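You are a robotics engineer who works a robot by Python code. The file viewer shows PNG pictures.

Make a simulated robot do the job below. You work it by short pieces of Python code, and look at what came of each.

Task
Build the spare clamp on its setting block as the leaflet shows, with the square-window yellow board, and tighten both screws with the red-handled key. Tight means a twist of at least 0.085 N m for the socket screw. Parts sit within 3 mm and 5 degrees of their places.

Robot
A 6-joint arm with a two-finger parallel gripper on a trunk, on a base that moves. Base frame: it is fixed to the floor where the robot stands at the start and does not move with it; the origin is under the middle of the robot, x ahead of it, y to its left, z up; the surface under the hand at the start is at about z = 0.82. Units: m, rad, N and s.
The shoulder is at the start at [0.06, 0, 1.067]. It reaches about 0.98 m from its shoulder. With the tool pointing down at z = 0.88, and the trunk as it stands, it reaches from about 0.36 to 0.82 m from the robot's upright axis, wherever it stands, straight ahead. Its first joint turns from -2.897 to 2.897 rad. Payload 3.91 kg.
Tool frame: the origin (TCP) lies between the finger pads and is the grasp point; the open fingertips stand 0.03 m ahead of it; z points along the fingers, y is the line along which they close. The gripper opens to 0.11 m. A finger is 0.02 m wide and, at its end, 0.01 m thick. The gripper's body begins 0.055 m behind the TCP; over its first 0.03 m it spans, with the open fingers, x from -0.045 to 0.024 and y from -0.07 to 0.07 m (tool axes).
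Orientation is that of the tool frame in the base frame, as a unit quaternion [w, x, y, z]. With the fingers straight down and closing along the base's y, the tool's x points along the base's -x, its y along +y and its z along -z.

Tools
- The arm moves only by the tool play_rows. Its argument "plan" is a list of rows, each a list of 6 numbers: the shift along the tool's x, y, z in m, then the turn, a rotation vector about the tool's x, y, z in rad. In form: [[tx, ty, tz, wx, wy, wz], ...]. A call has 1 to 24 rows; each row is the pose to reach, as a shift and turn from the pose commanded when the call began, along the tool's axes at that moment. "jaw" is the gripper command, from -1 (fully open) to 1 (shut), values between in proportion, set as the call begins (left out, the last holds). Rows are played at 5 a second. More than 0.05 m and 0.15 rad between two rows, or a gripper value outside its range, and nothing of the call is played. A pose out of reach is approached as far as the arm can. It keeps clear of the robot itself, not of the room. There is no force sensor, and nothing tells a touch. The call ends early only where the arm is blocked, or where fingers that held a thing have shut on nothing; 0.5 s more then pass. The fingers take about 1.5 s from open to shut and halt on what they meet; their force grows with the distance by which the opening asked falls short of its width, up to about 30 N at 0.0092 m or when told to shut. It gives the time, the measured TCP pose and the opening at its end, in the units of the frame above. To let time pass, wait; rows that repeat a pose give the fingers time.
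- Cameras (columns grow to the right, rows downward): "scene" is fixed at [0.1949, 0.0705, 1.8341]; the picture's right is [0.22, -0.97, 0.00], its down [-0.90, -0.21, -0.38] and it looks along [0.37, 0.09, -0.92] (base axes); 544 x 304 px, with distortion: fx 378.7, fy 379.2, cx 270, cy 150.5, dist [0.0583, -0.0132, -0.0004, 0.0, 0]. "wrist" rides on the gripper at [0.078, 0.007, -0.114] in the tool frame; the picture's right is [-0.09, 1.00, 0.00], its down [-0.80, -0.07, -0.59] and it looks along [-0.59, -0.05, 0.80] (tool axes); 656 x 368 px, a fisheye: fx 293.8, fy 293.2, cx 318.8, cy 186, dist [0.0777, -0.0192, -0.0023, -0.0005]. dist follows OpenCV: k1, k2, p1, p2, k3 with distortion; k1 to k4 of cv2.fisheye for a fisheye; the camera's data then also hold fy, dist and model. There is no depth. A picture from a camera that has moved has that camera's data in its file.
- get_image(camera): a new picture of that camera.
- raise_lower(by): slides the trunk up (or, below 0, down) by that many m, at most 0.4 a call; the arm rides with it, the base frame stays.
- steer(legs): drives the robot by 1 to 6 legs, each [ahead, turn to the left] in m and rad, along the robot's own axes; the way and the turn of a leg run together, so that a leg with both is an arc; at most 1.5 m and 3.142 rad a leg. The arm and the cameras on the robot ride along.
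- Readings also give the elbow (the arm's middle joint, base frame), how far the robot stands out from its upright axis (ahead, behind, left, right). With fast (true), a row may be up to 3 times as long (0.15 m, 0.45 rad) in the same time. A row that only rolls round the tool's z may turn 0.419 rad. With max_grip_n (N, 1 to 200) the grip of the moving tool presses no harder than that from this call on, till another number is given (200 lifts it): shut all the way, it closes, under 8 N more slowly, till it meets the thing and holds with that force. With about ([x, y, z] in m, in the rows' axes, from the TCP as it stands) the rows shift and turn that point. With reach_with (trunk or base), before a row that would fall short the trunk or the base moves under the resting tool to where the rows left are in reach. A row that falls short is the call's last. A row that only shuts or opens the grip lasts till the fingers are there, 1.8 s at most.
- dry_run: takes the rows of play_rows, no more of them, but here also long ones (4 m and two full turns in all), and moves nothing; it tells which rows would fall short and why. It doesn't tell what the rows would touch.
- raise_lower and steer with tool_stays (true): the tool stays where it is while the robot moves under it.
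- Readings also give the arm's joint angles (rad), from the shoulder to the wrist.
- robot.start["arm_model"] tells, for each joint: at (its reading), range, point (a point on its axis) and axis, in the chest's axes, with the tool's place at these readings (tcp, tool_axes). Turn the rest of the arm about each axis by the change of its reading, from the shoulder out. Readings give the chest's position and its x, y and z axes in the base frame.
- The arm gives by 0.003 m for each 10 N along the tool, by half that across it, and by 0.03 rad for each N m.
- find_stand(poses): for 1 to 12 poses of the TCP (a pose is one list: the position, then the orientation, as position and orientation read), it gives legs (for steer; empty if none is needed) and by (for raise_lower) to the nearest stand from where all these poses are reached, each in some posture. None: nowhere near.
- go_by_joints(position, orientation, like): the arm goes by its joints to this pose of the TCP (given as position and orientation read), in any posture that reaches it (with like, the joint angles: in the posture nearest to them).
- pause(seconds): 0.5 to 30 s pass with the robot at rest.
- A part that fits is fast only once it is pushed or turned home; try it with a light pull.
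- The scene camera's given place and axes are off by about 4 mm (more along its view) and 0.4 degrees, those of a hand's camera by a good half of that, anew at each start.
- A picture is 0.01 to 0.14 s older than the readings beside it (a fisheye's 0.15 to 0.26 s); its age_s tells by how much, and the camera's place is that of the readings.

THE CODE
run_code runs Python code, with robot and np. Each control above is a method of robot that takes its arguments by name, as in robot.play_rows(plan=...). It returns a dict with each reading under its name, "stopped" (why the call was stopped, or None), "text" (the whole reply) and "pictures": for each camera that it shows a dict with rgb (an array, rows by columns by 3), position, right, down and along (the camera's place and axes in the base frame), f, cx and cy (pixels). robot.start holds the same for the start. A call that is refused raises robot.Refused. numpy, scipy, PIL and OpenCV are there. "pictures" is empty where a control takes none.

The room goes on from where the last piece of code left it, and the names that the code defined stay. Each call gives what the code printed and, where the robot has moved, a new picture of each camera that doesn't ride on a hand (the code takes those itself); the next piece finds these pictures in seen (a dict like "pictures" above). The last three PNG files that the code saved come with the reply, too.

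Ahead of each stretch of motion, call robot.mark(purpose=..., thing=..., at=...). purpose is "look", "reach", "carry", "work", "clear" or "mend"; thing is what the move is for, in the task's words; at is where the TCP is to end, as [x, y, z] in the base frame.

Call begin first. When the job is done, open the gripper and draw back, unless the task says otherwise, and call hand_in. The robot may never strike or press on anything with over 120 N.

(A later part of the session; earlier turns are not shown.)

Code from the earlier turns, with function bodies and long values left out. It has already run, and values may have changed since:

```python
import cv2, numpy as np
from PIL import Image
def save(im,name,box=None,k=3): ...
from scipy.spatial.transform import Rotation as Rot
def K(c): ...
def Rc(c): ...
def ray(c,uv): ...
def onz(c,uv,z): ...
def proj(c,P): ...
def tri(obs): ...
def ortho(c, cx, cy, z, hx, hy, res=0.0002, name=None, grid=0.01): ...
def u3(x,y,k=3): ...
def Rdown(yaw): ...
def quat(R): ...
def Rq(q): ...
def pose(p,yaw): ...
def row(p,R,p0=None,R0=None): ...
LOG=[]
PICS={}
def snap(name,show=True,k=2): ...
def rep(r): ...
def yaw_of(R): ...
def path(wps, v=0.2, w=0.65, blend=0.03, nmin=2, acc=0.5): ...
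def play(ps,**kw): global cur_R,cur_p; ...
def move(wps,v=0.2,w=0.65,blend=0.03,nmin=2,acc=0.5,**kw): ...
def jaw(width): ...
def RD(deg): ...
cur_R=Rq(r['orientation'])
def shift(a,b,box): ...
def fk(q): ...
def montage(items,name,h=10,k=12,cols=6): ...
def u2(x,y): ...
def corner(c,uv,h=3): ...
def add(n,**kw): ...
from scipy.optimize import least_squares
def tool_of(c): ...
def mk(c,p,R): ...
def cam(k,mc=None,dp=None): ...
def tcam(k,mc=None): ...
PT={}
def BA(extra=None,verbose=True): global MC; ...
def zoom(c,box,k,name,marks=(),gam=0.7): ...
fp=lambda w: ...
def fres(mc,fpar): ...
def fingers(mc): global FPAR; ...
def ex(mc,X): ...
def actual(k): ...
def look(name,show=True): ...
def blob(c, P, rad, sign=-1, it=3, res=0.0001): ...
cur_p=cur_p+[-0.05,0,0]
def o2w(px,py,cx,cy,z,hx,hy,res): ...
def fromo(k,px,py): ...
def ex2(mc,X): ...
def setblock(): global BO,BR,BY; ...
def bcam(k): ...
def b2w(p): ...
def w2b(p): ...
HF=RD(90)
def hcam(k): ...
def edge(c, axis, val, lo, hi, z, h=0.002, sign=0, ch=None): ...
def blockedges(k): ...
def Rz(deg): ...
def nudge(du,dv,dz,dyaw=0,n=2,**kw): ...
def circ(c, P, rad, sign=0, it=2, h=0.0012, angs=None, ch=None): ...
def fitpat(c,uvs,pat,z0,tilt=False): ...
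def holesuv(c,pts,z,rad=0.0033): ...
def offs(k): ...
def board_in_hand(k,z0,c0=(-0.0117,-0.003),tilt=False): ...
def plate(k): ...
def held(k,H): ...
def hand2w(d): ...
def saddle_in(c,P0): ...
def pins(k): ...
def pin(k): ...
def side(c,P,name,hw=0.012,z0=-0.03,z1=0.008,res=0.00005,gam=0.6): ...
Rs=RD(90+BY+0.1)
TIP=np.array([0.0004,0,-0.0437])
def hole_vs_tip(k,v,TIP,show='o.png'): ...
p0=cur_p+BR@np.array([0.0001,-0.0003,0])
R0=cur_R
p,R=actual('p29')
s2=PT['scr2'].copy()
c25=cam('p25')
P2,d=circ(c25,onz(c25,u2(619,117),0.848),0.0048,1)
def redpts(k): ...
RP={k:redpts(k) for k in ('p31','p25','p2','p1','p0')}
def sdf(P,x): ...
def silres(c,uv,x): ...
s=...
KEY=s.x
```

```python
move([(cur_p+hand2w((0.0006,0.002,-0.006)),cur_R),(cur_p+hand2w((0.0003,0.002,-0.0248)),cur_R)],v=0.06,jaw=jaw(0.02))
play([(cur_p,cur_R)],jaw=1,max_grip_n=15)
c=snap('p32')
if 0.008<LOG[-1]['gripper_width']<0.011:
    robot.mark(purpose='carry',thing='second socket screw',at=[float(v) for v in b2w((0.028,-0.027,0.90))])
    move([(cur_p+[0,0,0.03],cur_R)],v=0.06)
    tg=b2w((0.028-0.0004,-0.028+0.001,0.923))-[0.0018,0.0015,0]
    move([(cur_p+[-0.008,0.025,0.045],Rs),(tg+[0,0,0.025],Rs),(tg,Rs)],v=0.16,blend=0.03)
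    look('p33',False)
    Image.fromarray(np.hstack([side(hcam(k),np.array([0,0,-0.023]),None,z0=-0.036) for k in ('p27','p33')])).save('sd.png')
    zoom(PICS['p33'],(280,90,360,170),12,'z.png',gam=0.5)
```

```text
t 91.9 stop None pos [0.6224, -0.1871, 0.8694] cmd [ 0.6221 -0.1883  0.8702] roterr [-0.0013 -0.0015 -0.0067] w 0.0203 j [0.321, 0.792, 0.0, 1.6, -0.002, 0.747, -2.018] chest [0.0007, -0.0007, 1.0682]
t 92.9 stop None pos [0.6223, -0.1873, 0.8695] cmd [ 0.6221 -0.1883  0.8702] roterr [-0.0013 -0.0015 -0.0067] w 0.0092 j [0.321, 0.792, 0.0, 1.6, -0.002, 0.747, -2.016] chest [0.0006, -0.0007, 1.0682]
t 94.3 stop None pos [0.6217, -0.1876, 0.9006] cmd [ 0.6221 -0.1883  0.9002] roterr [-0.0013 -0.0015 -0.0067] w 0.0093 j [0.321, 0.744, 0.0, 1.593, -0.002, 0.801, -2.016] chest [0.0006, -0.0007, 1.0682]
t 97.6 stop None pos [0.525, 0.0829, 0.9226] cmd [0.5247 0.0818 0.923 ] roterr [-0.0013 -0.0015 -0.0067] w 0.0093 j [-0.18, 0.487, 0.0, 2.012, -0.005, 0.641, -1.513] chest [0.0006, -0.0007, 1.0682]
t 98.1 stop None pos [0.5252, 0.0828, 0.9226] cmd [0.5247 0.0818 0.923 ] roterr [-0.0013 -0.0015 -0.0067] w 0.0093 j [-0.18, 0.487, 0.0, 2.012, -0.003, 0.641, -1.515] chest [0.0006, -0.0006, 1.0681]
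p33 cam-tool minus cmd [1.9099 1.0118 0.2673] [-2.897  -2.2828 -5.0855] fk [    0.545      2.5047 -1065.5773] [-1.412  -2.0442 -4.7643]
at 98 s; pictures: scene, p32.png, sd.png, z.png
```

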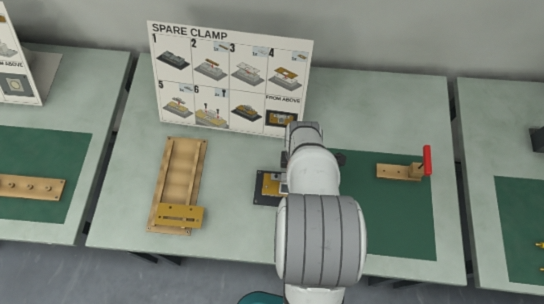

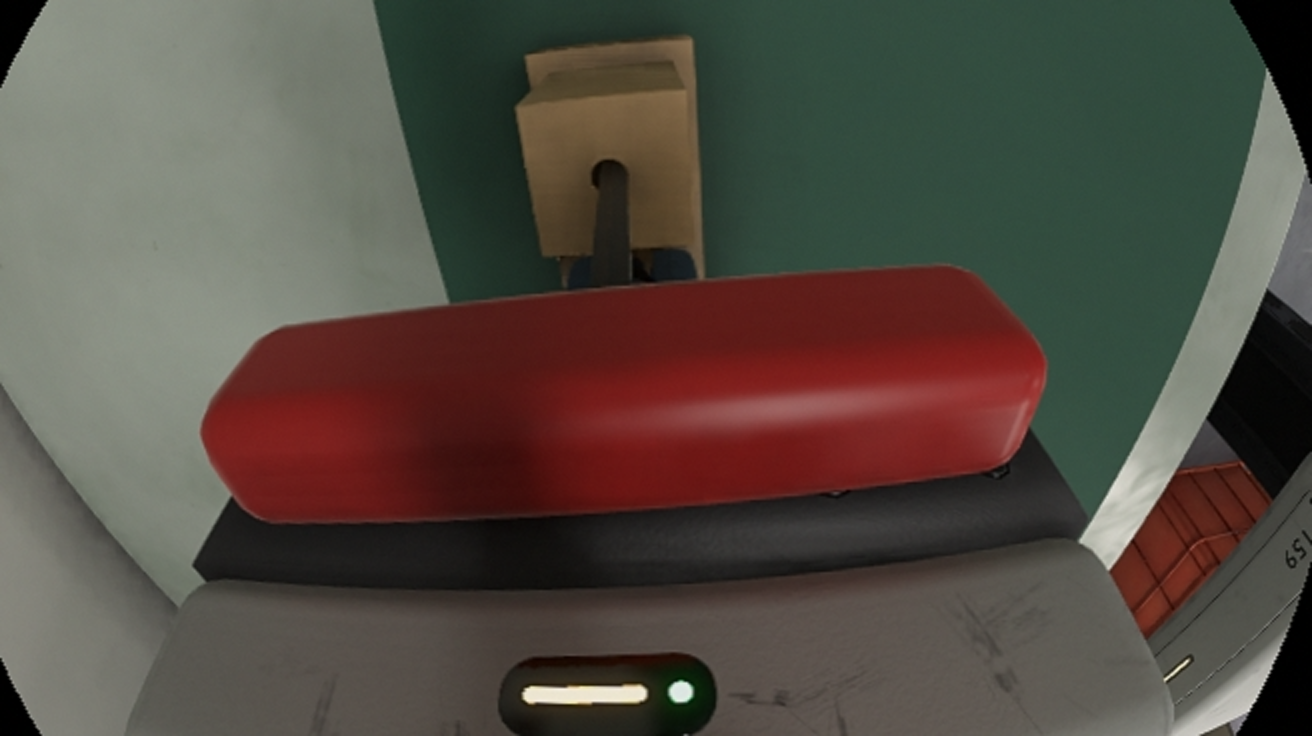

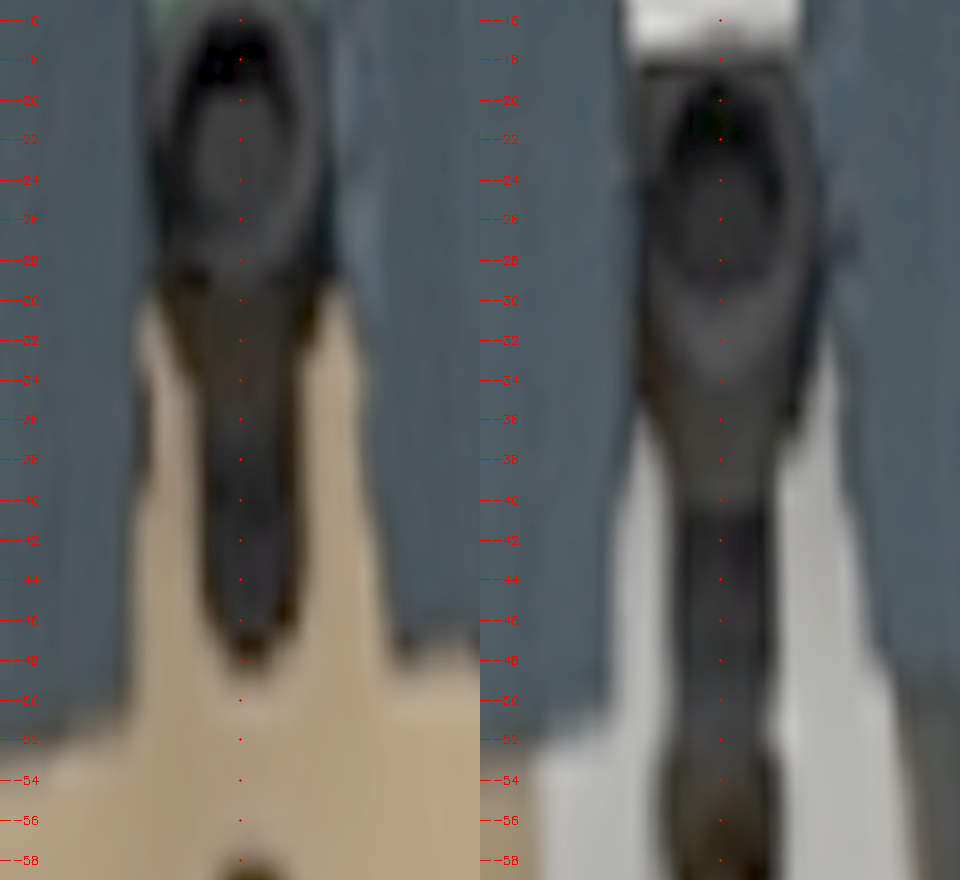

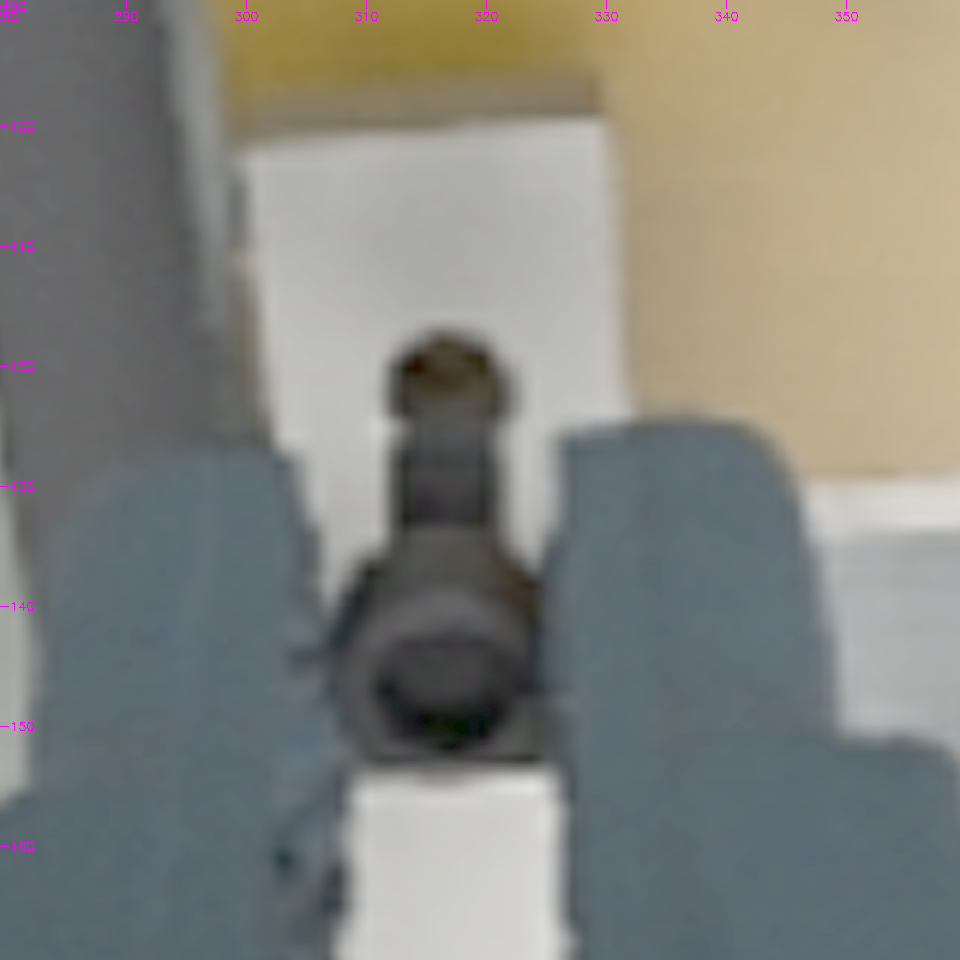

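```python
TIP2=np.array([-0.0002,-0.0025,-0.0433])
dd=hole_vs_tip('p33',-0.028,TIP2); pin('p33')
nudge(dd[0]*1000,dd[1]*1000,-8,n=3)
look('p34',False); dd=hole_vs_tip('p34',-0.028,TIP2); pin('p34')
zoom(PICS['p34'],(280,90,360,170),12,'z.png',gam=0.5)
```

```text
hole [ 27.7535 -28.4196 869.    ] 6.510384125677125 tip [ 27.5191 -30.135  879.9752] need [  0.2345   1.7154 -10.9752]
p33 block origin seen at [-0.112  -0.5034  0.    ] 3.86
t 99.1 stop None pos [0.5262, 0.0849, 0.915] cmd [0.5247 0.0835 0.915 ] roterr [-0.0013 -0.0015 -0.0067] w 0.0093 j [-0.182, 0.503, 0.0, 2.018, -0.003, 0.621, -1.511] chest [0.0005, -0.0006, 1.0682]
t 99.6 stop None pos [0.5266, 0.0849, 0.9145] cmd [0.5247 0.0835 0.915 ] roterr [-0.0013 -0.0015 -0.0067] w 0.0093 j [-0.182, 0.503, 0.0, 2.016, -0.003, 0.62, -1.511] chest [0.0006, -0.0006, 1.0681]
p34 cam-tool minus cmd [1.2311 2.1335 0.9735] [-1.5417 -2.0121 -4.6077] fk [    0.3901     1.7182 -1066.1345] [-1.1736 -3.0222 -6.7306]
hole [ 27.8664 -26.4117 869.    ] 6.342084943627079 tip [ 27.2226 -27.16   872.6778] need [ 0.6438  0.7483 -3.6778]
p34 block origin seen at [-0.2307  1.4721  0.    ] 4.0
at 100 s; pictures: scene, o.png, z.png
```

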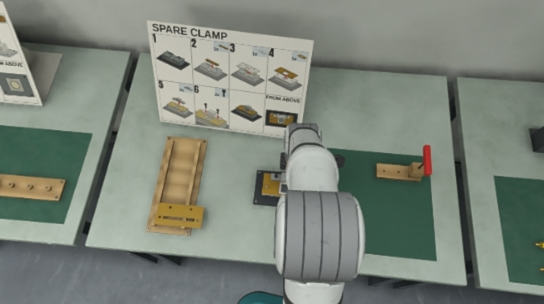

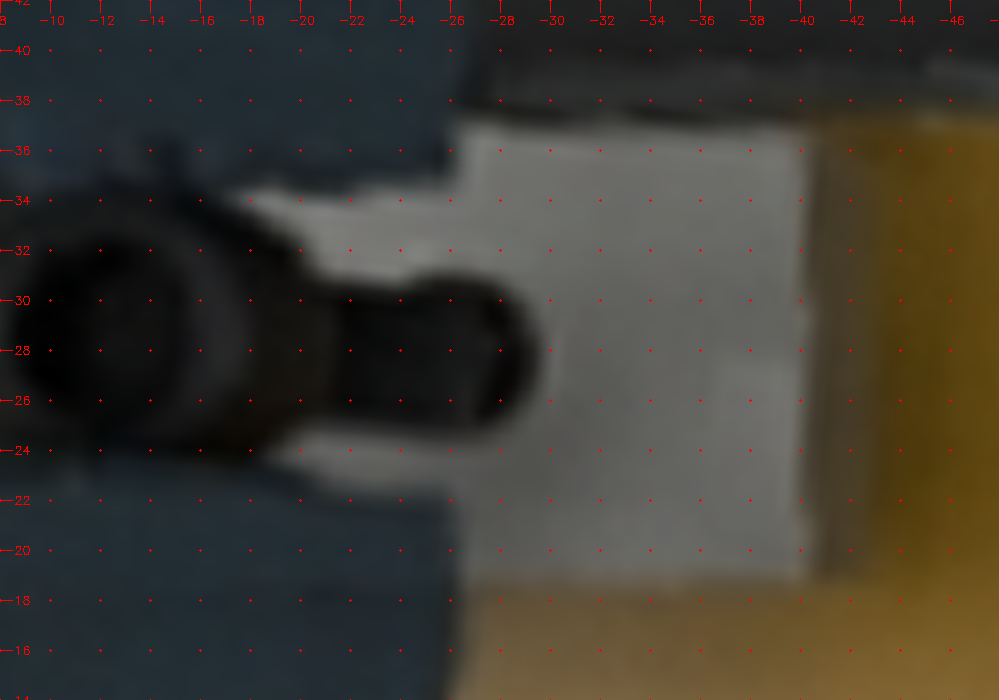

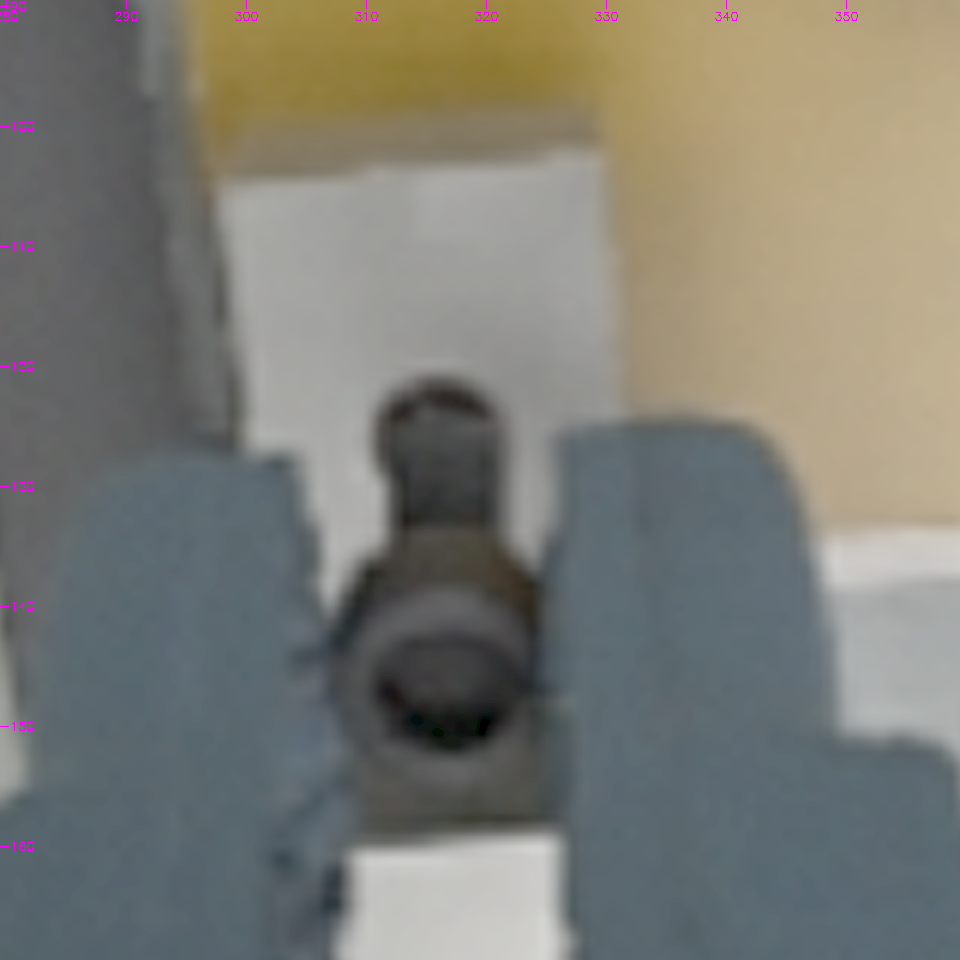

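```python
p0=cur_p+BR@np.array([0.0002,0.0003,0]); R0=cur_R
play([(p0-[0,0,d],R0) for d in (0.001,0.003,0.006,0.009,0.012,0.014,0.0153)])
look('p35',False); o=pin('p35')
p,R=actual('p35'); print(w2b(p+R@HF.T@TIP2)-o)
zoom(PICS['p35'],(280,110,360,220),10,'z.png',gam=0.5)
ortho(bcam('p35'),0.012,0,0.869,0.04,0.07,0.0001,'o.png',0.005);
```

```text
t 101.0 stop None pos [0.527, 0.0843, 0.9009] cmd [0.5249 0.0838 0.8997] roterr [-0.0013 -0.0015 -0.0067] w 0.0093 j [-0.182, 0.532, 0.0, 2.018, -0.003, 0.59, -1.511] chest [0.0003, -0.0007, 1.0682]
t 101.5 stop None pos [0.527, 0.0843, 0.9009] cmd [0.5249 0.0838 0.8997] roterr [-0.0013 -0.0015 -0.0067] w 0.0093 j [-0.182, 0.532, 0.0, 2.018, -0.003, 0.59, -1.511] chest [0.0003, -0.0007, 1.0682]
p35 cam-tool minus cmd [2.7252 0.3758 1.2463] [-1.8465 -3.2091 -4.8329] fk [    0.7993     1.5133 -1065.0319] [-1.2875 -2.026  -6.6824]
p35 block origin seen at [ 0.4278 -0.3502  0.    ] 3.91
[ 0.0283 -0.0285  0.8577]
at 102 s; pictures: scene, z.png, o.png
```

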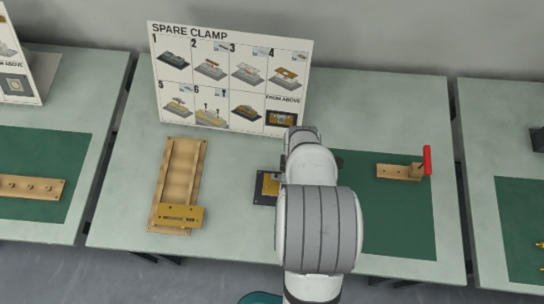

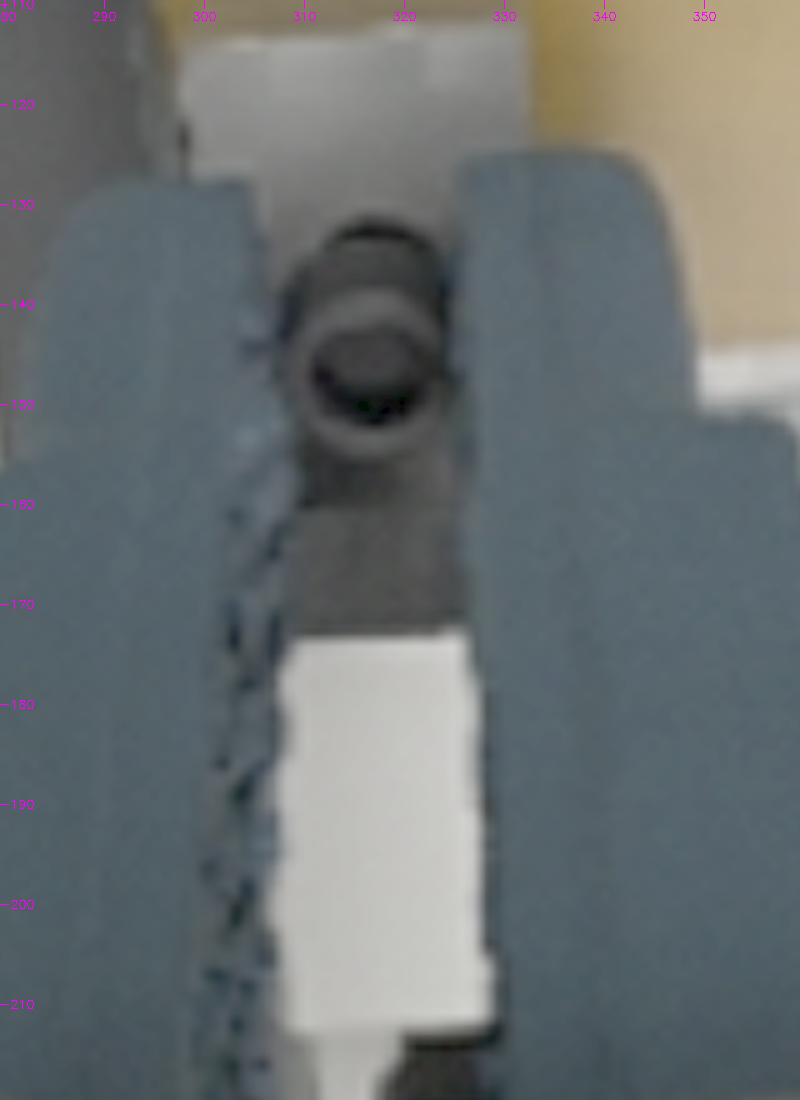

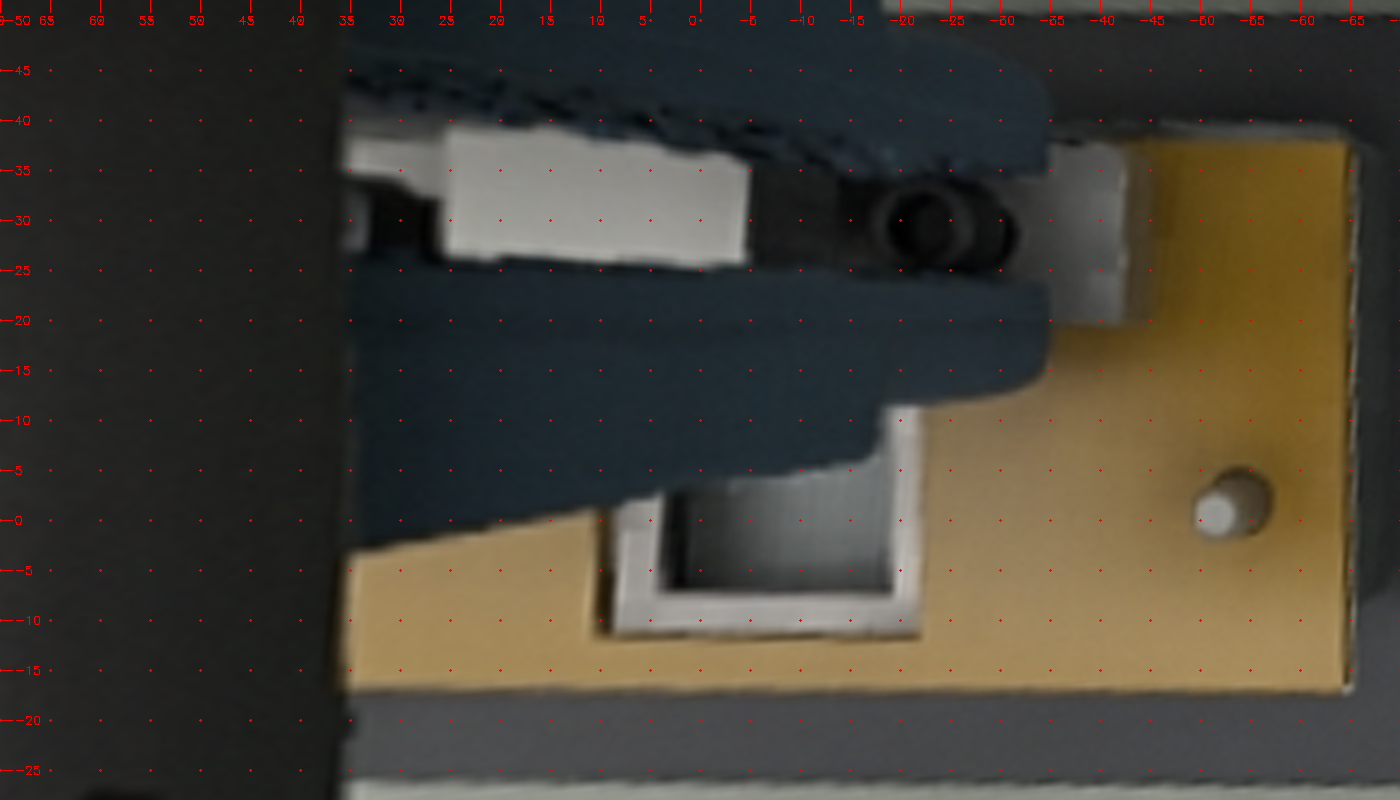

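```python
robot.mark(purpose='clear',thing='second socket screw',at=[0.527,0.084,0.935])
play([(cur_p,cur_R)],jaw=jaw(0.028))
snap('p36',False)
move([(cur_p+[0,0,0.035],cur_R)],v=0.1,jaw=jaw(0.04))
look('p37',False); pin('p37'); plate('p37')
ortho(bcam('p37'),0.012,0,0.869,0.04,0.07,0.0001,'o.png',0.005);
def heads(lst,name,z=0.8785,h=0.008):
    ims=[]
    for k,v in lst:
        im=ortho(bcam(k),0.028,v,z,h,h,0.00004).astype(float); lo,hi=np.percentile(im,1),np.percentile(im[130:270,130:270],99.5)
        im=(np.clip((im-lo)/(hi*1.2-lo),0,1)*255).astype(np.uint8); cv2.drawMarker(im,(int(h/0.00004),)*2,(255,0,0),cv2.MARKER_CROSS,8); cv2.putText(im,k,(2,14),0,0.5,(255,0,0),1); ims.append(im)
    Image.fromarray(np.hstack(ims)).save(name)
heads([('p30',0.028),('p37',0.028),('p36',-0.028),('p37',-0.028)],'h.png')
def redpts2(k):
    im=cv2.resize(PICS[k]['rgb'],None,fx=4,fy=4,interpolation=cv2.INTER_CUBIC).astype(float); m=(im[...,0]>1.9*im[...,1])&(im[...,0]>1.7*im[...,2])&(im[...,0]>35)
    m=cv2.morphologyEx(m.astype(np.uint8),cv2.MORPH_OPEN,np.ones((9,9)))
    ct=max(cv2.findContours(m,cv2.RETR_EXTERNAL,cv2.CHAIN_APPROX_NONE)[0],key=len)[:,0]; ct=(ct+.5)/4-.5
    ct=ct[(ct[:,1]>2)]; return ct[::max(1,len(ct)//80)]
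for k in ('p31','p32'):
    pts=redpts2(k); c=bcam(k)
    s=least_squares(lambda x:np.r_[silres(c,pts,x),(x[6]-0.040)*1e5,x[3]*300],[0.0865,-0.3473,0.9356,0,0,0,0.04,0.0077,0.0109,0.006],x_scale=1e-3,loss='soft_l1'); print(k,s.x*1000,np.degrees(s.x[3:6]),np.std(s.fun))
    print('post',edge(c,0,0.1027,-0.36,-0.345,0.8735,0.003,-1,ch=(1,-.5,0)),edge(c,0,0.0727,-0.36,-0.345,0.8735,0.002,-1),edge(c,1,-0.364,0.076,0.098,0.8735,0.003,1))
    for z in (0.884,0.895,0.905):
        q=-0.349; print(z,edge(c,0,0.0895,q-0.0005,q+0.0005,z,0.002,1),edge(c,0,0.0845,q-0.0005,q+0.0005,z,0.002,-1))
```

```text
t 102.3 stop None pos [0.5267, 0.0853, 0.9003] cmd [0.5249 0.0838 0.8997] roterr [-0.0013 -0.0015 -0.0067] w 0.0282 j [-0.182, 0.536, 0.0, 2.019, -0.003, 0.586, -1.511] chest [0.0006, -0.0006, 1.0681]
t 103.4 stop None pos [0.5252, 0.0852, 0.9344] cmd [0.5249 0.0838 0.9347] roterr [-0.0013 -0.0015 -0.0067] w 0.0401 j [-0.182, 0.466, 0.0, 2.007, -0.003, 0.667, -1.511] chest [0.0007, -0.0006, 1.0681]
t 103.9 stop None pos [0.5248, 0.0851, 0.9344] cmd [0.5249 0.0838 0.9347] roterr [-0.0013 -0.0015 -0.0067] w 0.0401 j [-0.182, 0.466, 0.0, 2.007, -0.003, 0.667, -1.511] chest [0.0006, -0.0007, 1.0681]
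p37 cam-tool minus cmd [0.1504 0.9573 0.0696] [-2.8668 -2.2686 -3.965 ] fk [    0.1351     1.3563 -1066.0751] [-1.4649 -2.0595 -6.8084]
p37 block origin seen at [-1.3308  0.5251  0.    ] 3.98
p37 back [np.float64(57.2), np.float64(57.2), np.float64(57.25), np.float64(57.25)] front [np.float64(-42.05), np.float64(-42.0), np.float64(-42.0)] far 83.15 end -60.2 chan 14.25
p31 [  85.5504 -347.6435  935.8195    0.0747  -10.9749    3.8542   40.        7.7781   10.1413    5.2798] [ 0.0043 -0.6288  0.2208] 0.3178669230635232
post 103.05 72.5 -364.25
0.884 89.5 84.3
0.895 89.0 84.1
0.905 88.9 83.85
p32 [  86.3026 -347.3707  937.0204   -0.2379   -5.1356    7.4815   40.        7.891     9.7525    4.5367] [-0.0136 -0.2942  0.4287] 1.1319101317815423
post 103.5 72.45 -363.95
0.884 89.55 84.6
0.895 89.35 84.3
0.905 89.1 84.0
at 104 s; pictures: scene, o.png, h.png
```

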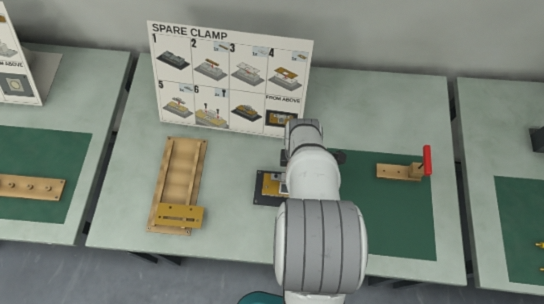

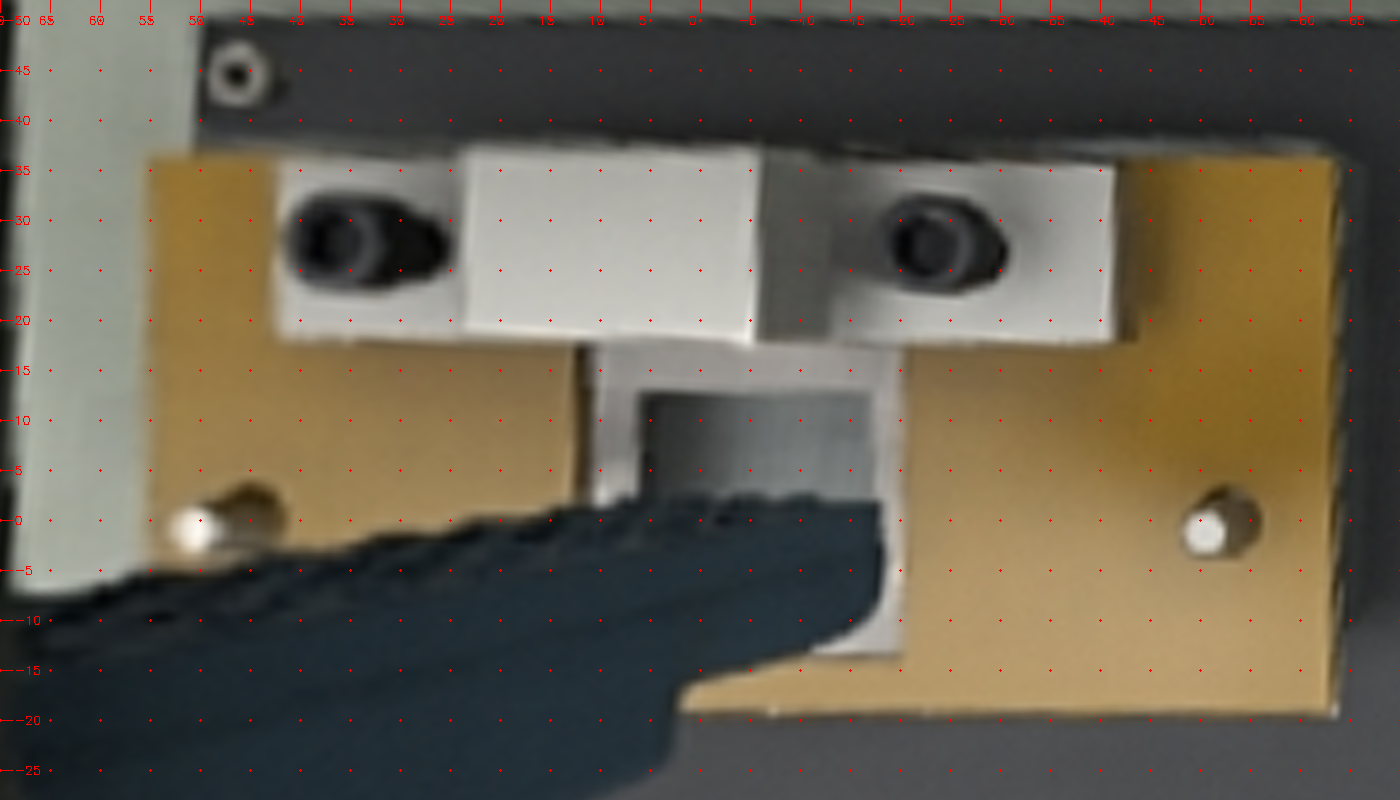

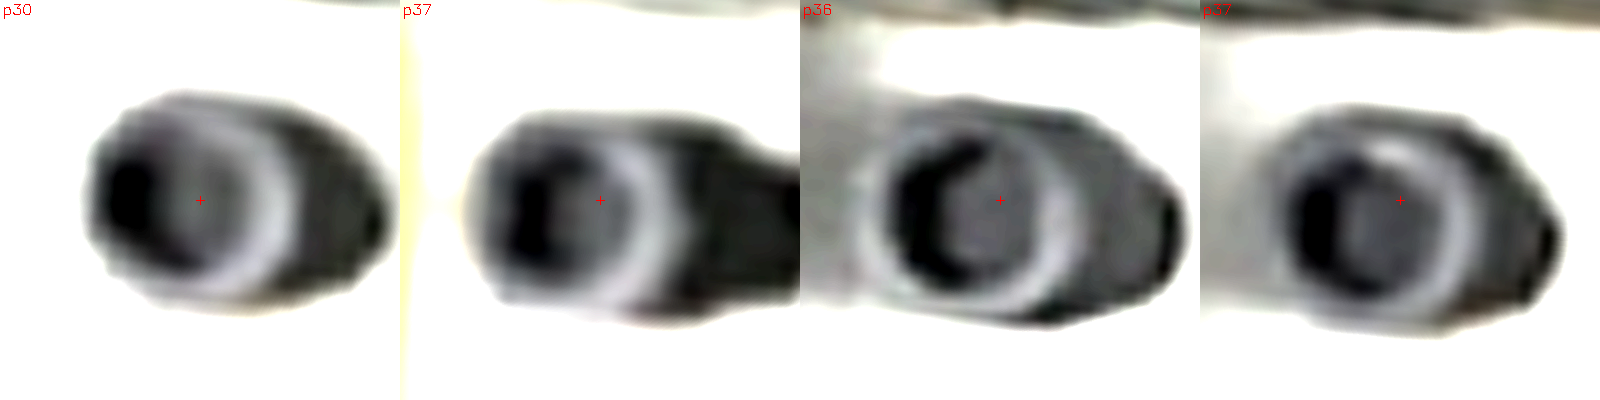

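```python
RK=Rot.from_rotvec(BR@np.array([0,np.radians(-1.8),0])).as_matrix()@RD(BY+0.2)
kg=b2w((0.0853,-0.3485,0.9075)); kax=-RK[:,2]; print(kg,kax)
robot.mark(purpose='reach',thing='red-handled key',at=[float(v) for v in kg])
o=np.array([0.0005,0.001,0])
move([((0.575,-0.06,1.0),RD(55)),(kg-o+kax*0.095,RK),(kg-o+kax*0.06,RK)],v=0.18,blend=0.04,jaw=jaw(0.04))
look('p38')
c=bcam('p38'); print(w2b(actual('p38')[0]))
pts=redpts2('p38')
ortho(c,0.087,-0.348,0.94,0.055,0.03,0.0001,'o.png',0.005);
```

```text
[ 0.6252 -0.2281  0.9075] [-0.0311 -0.0041  0.9995]
t 107.4 stop None pos [0.622, -0.2274, 0.9677] cmd [ 0.6229 -0.2293  0.9675] roterr [-0.      0.0014 -0.0029] w 0.0401 j [0.393, 0.667, 0.0, 1.527, 0.019, 0.92, -0.532] chest [0.0006, -0.0007, 1.0682]
t 107.9 stop None pos [0.6221, -0.2272, 0.9679] cmd [ 0.6229 -0.2293  0.9675] roterr [ 0.      0.0014 -0.0049] w 0.0401 j [0.391, 0.667, 0.0, 1.527, 0.019, 0.92, -0.532] chest [0.0006, -0.0007, 1.0681]
p38 cam-tool minus cmd [ 0.0215 -0.0379 -0.0369] [-3.5075 -0.564  -2.2753] fk [   -2.1411     1.4727 -1066.5262] [-0.485  -0.3673 -3.386 ]
[ 0.0828 -0.3495  0.9674]
at 108 s; pictures: scene, p38.png, o.png
```

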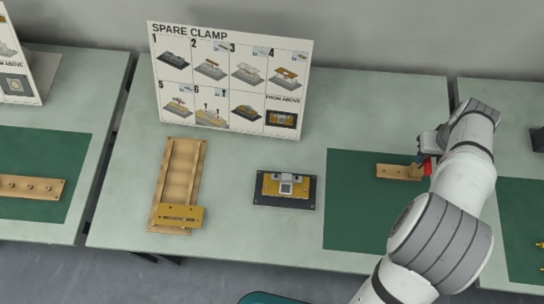

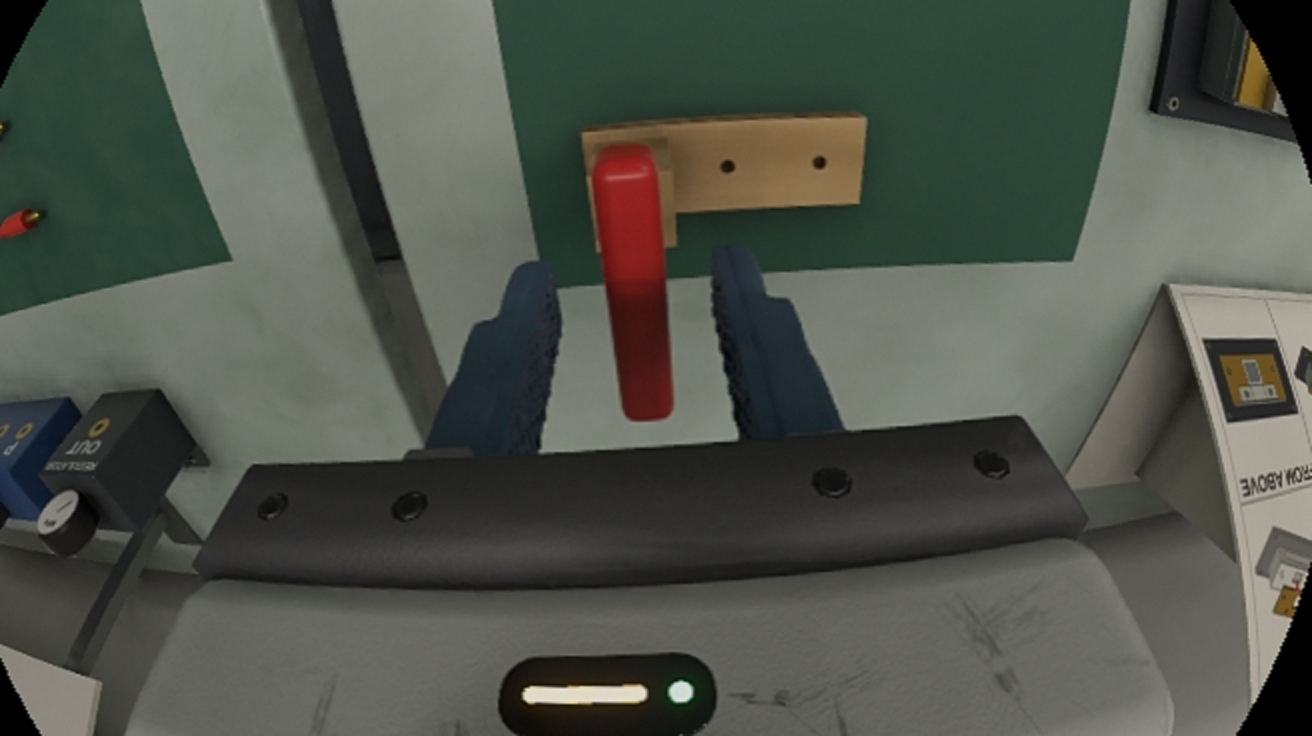

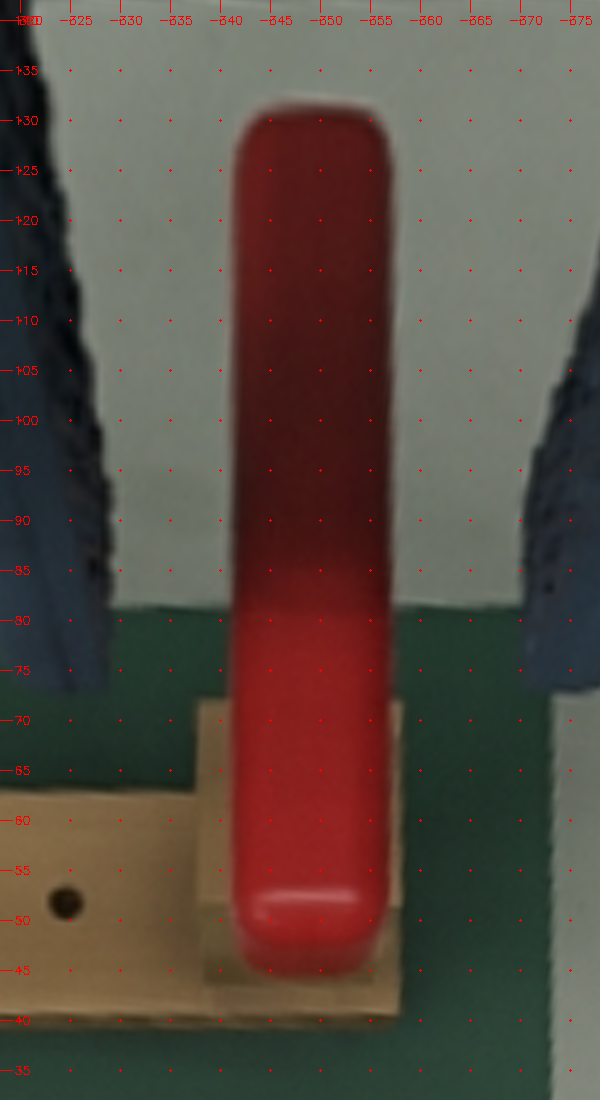

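```python
c=bcam('p38'); p,R=actual('p38')
for v in (-0.309,-0.269): print(circ(c,blob(c,(0.088,v,0.8332),0.003)[0],0.003,1))
for z in (0.8735,0.876): print(z,'post far',edge(c,0,0.103,-0.337,-0.335,z,0.004,-1,ch=(1,-.5,0)),'side',edge(c,1,-0.334,0.094,0.1,z,0.003,-1,ch=(1,-.5,0)),edge(c,1,-0.364,0.096,0.101,z,0.003,1,ch=(1,-.5,0)))
s=least_squares(lambda x:np.r_[silres(c,pts,x),(x[6:10]-[0.040,0.0078,0.010,0.005])*1e5,x[3]*300,(x[4]+0.015)*1000],[0.0865,-0.3473,0.9356,0,0,0,0.04,0.0077,0.01,0.005],x_scale=1e-3,loss='soft_l1'); print(s.x*1000,np.degrees(s.x[3:6]),np.std(s.fun))
for z in (0.936,0.826): print('axis',w2b(p+R[:,2]*(z-p[2])/R[2,2])*1000)
c32=bcam('p32'); c31=bcam('p31')
print(tri([(c32,corner(c32,u2(542,256),2)),(c,corner(c,u2(677,246),2))]))
```

```text
(array([ 0.0885, -0.311 ,  0.8332]), np.float64(0.005775028795303385))
(array([ 0.0887, -0.2709,  0.8332]), np.float64(0.00565232007280434))
0.8735 post far 105.3 side -335.65 -366.0
0.876 post far 104.05 side -335.75 -365.75
[  87.7843 -349.1091  935.1401   -0.407   -15.065    -2.1269   40.0007    7.7962   10.0002    4.9999] [-0.0233 -0.8632 -0.1219] 0.585732972886741
axis [  83.7979 -349.5813  936.    ]
axis [  87.2661 -349.9798  826.    ]
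(array([ 0.1024, -0.3361,  0.8783]), [array([ 0.03, -0.03]), array([0.01, 0.02])])
at 108 s; pictures: none, as the robot has not moved
```

```python
tg=cur_p+BR@[0.0011,-0.0002,0]-kax*0.0572
move([(tg,RK)],v=0.08,jaw=jaw(0.03))
look('p39',False)
play([(cur_p,cur_R)],jaw=1,max_grip_n=18)
look('p40')
KG_p,KG_R=cur_p.copy(),cur_R.copy()
def keyfit(k):
    c=hcam(k); pts=redpts2(k); pts=pts[pts[:,1]<215]
    s=least_squares(lambda x:np.r_[silres(c,pts,x),(x[6:10]-[0.0078,0.040,0.010,0.005])*1e5,(x[3]-0.0)*100,x[4]*100],[0,0.002,0.026,0,0,0,0.0078,0.04,0.01,0.005],x_scale=1e-3,loss='soft_l1'); print(k,s.x[:3]*1000,np.degrees(s.x[3:6]),np.std(s.fun),'top px',pts[:,1].min()); return s.x
keyfit('p39'); keyfit('p40')
for k in ('p39','p40'):
    p,R=actual(k); c=bcam(k); print([circ(c,blob(c,(0.088,v,0.8332),0.003)[0],0.003,1)[0]*1000 for v in (-0.31,-0.27)],'axis',w2b(p+R[:,2]*(0.826-p[2])/R[2,2])*1000)
```

```text
t 109.7 stop None pos [0.6251, -0.228, 0.9106] cmd [ 0.6258 -0.2291  0.9103] roterr [-0.002   0.0012 -0.0049] w 0.0301 j [0.387, 0.754, 0.0, 1.541, 0.021, 0.819, -0.531] chest [0.0007, -0.0007, 1.0682]
t 110.2 stop None pos [0.6251, -0.2281, 0.9104] cmd [ 0.6258 -0.2291  0.9103] roterr [-0.002   0.0012 -0.0049] w 0.0301 j [0.387, 0.754, 0.0, 1.541, 0.021, 0.819, -0.531] chest [0.0006, -0.0007, 1.0681]
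p39 cam-tool minus cmd [1.2022 0.2365 0.0009] [-2.3183 -1.3223 -0.8302] fk [   -0.4951     2.1061 -1066.1104] [-0.1708 -0.457  -3.2243]
t 111.4 stop None pos [0.6254, -0.2281, 0.9108] cmd [ 0.6258 -0.2291  0.9103] roterr [-0.      0.0014 -0.0029] w 0.0156 j [0.387, 0.754, 0.0, 1.539, 0.019, 0.822, -0.531] chest [0.0005, -0.0007, 1.0682]
t 111.9 stop None pos [0.6254, -0.2281, 0.9108] cmd [ 0.6258 -0.2291  0.9103] roterr [-0.      0.0014 -0.0029] w 0.0155 j [0.387, 0.754, 0.0, 1.539, 0.019, 0.822, -0.531] chest [0.0006, -0.0007, 1.0681]
p40 cam-tool minus cmd [1.5729 0.312  0.4051] [-2.3913 -0.1514 -1.0306] fk [   -0.3976     1.7516 -1065.5154] [-1.1473  1.0176 -1.8551]
p39 [-0.9022  1.4662 24.7356] [-0.3587  0.214   0.0136] 1.6992404092292113 top px 108.125
p40 [-0.0625  0.9908 24.7207] [-0.062  -0.1133 -0.0589] 4.741333453353198 top px 106.875
[array([  88.1666, -310.5585,  833.2   ]), array([  88.1757, -270.7278,  833.2   ])] axis [  89.6443 -349.7582  826.    ]
[array([  88.1706, -310.533 ,  833.2   ]), array([  88.1303, -270.7886,  833.2   ])] axis [  89.9355 -349.726   826.    ]
at 112 s; pictures: scene, p40.png
```

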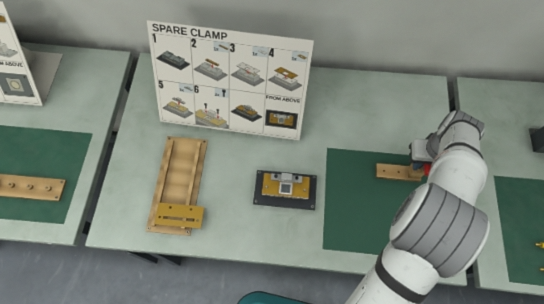

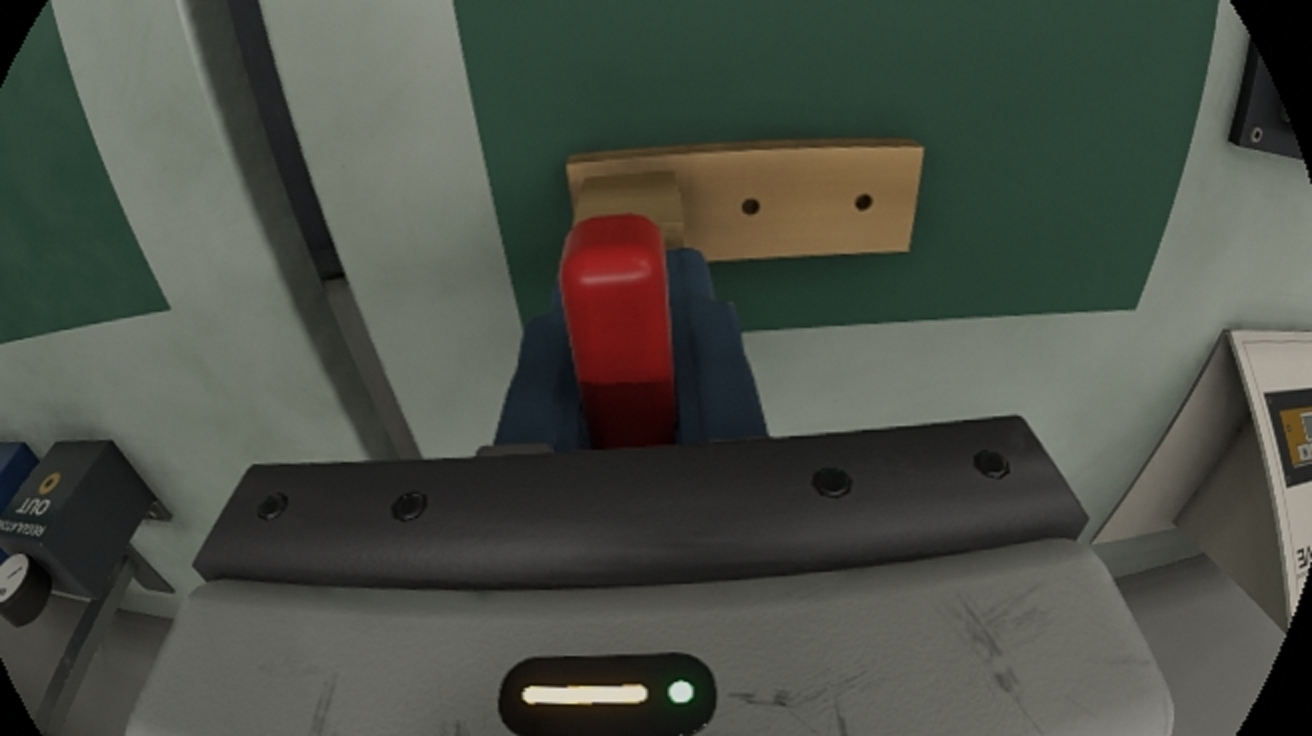

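```python
def keyaxis(k):
    p,R=actual(k); c=bcam(k); h=[circ(c,blob(c,(0.088,v,0.8332),0.003)[0],0.003,1)[0] for v in (-0.31,-0.27)]; hole=2*h[0]-h[1]
    a=w2b(p+R[:,2]*(0.826-p[2])/R[2,2]); print(k,'axis minus hole',(a-hole)[:2]*1000,'z',p[2]); return a-hole
play([(cur_p,cur_R)],jaw=jaw(0.021))
nudge(-1.2,-0.3,0,n=2)
look('p41',False); keyaxis('p40'); keyaxis('p41'); keyfit('p41');
```

```text
t 112.7 stop None pos [0.6256, -0.2281, 0.9105] cmd [ 0.6258 -0.2291  0.9103] roterr [-0.      0.0014 -0.0029] w 0.0215 j [0.387, 0.756, 0.0, 1.539, 0.019, 0.822, -0.531] chest [0.0006, -0.0007, 1.0681]
t 113.4 stop None pos [0.6254, -0.2286, 0.9099] cmd [ 0.6246 -0.2296  0.9103] roterr [-0.002   0.0012 -0.0029] w 0.0215 j [0.389, 0.754, 0.0, 1.545, 0.019, 0.817, -0.532] chest [0.0006, -0.0007, 1.0681]
t 113.9 stop None pos [0.6254, -0.2286, 0.9099] cmd [ 0.6246 -0.2296  0.9103] roterr [-0.      0.0014 -0.0029] w 0.0215 j [0.389, 0.754, 0.0, 1.545, 0.019, 0.819, -0.532] chest [0.0006, -0.0007, 1.0681]
p41 cam-tool minus cmd [ 1.1025  0.0208 -1.1854] [-1.0388  1.0236 -3.4125] fk [   -1.4794     1.7935 -1067.3434] [-0.0775  3.8076 -2.8966]
p40 axis minus hole [1.7245 0.5513] z 0.9107037171643229
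p41 axis minus hole [0.8649 0.664 ] z 0.9091132162068737
p41 [ 0.3744  2.4763 25.1051] [-0.3207 -0.2209 -0.6522] 5.03519258607115 top px 111.375
at 114 s; pictures: scene
```

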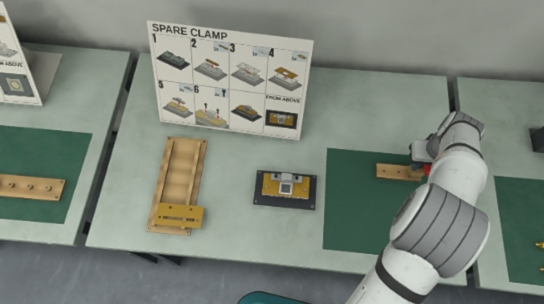

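```python
play([(cur_p,cur_R)],jaw=1,max_grip_n=18)
snap('p42',False); KG_p,KG_R=cur_p.copy(),cur_R.copy(); keyaxis('p42')
robot.mark(purpose='carry',thing='red-handled key',at=[float(v) for v in b2w((0.0285,-0.028,0.962))])
move([(cur_p+BR@[-0.0003,0,0.075],cur_R)],v=0.07)
look('p43',False); keyaxis('p43'); keyfit('p42'); keyfit('p43')
zoom(PICS['p43'],(275,60,345,130),14,'z.png',proj(hcam('p43'),[(0,0,-z) for z in (0.07,0.08,0.09,0.1)]),gam=0.5)
for v in (-0.028,0.028):
    P=b2w((0.0285,v,0.96)); print(robot.dry_run(plan=[row(P+[0,0,0.03],RD(90)),row(P,RD(172)),row(P,RD(60)),row(P,RD(-50)),row(P,RD(-152))])['text'])
```

```text
t 114.9 stop None pos [0.6241, -0.2272, 0.9107] cmd [ 0.6246 -0.2296  0.9103] roterr [-0.      0.0014 -0.0029] w 0.0155 j [0.389, 0.754, 0.0, 1.541, 0.019, 0.82, -0.531] chest [0.0006, -0.0007, 1.0682]
p42 axis minus hole [0.806  0.3356] z 0.9102325086721973
t 116.8 stop None pos [0.6246, -0.2287, 0.9844] cmd [ 0.6243 -0.2296  0.9853] roterr [-0.      0.0014 -0.0029] w 0.0155 j [0.391, 0.651, 0.0, 1.503, 0.017, 0.962, -0.529] chest [0.0007, -0.0007, 1.0681]
t 117.3 stop None pos [0.6247, -0.2286, 0.9841] cmd [ 0.6243 -0.2296  0.9853] roterr [-0.      0.0014 -0.0029] w 0.0155 j [0.391, 0.651, 0.0, 1.503, 0.017, 0.962, -0.529] chest [0.0006, -0.0007, 1.0681]
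p43 cam-tool minus cmd [ 0.0938  0.3865 -1.4922] [-1.6295  1.0806 -3.503 ] fk [   -1.7901     0.787  -1066.9249] [-0.7631  1.9487 -4.6211]
p43 axis minus hole [1.5837 0.125 ] z 0.9838063719946674
p42 [ 0.3307  2.2512 24.4678] [-0.4095 -0.4991 -0.6748] 5.222690495213278 top px 110.125
p43 [-0.0419  2.0788 25.0449] [-0.3206 -0.5692  0.0071] 4.818504155028076 top px 110.125
every row is in reach
every row is in reach
at 117 s; pictures: scene, z.png
```

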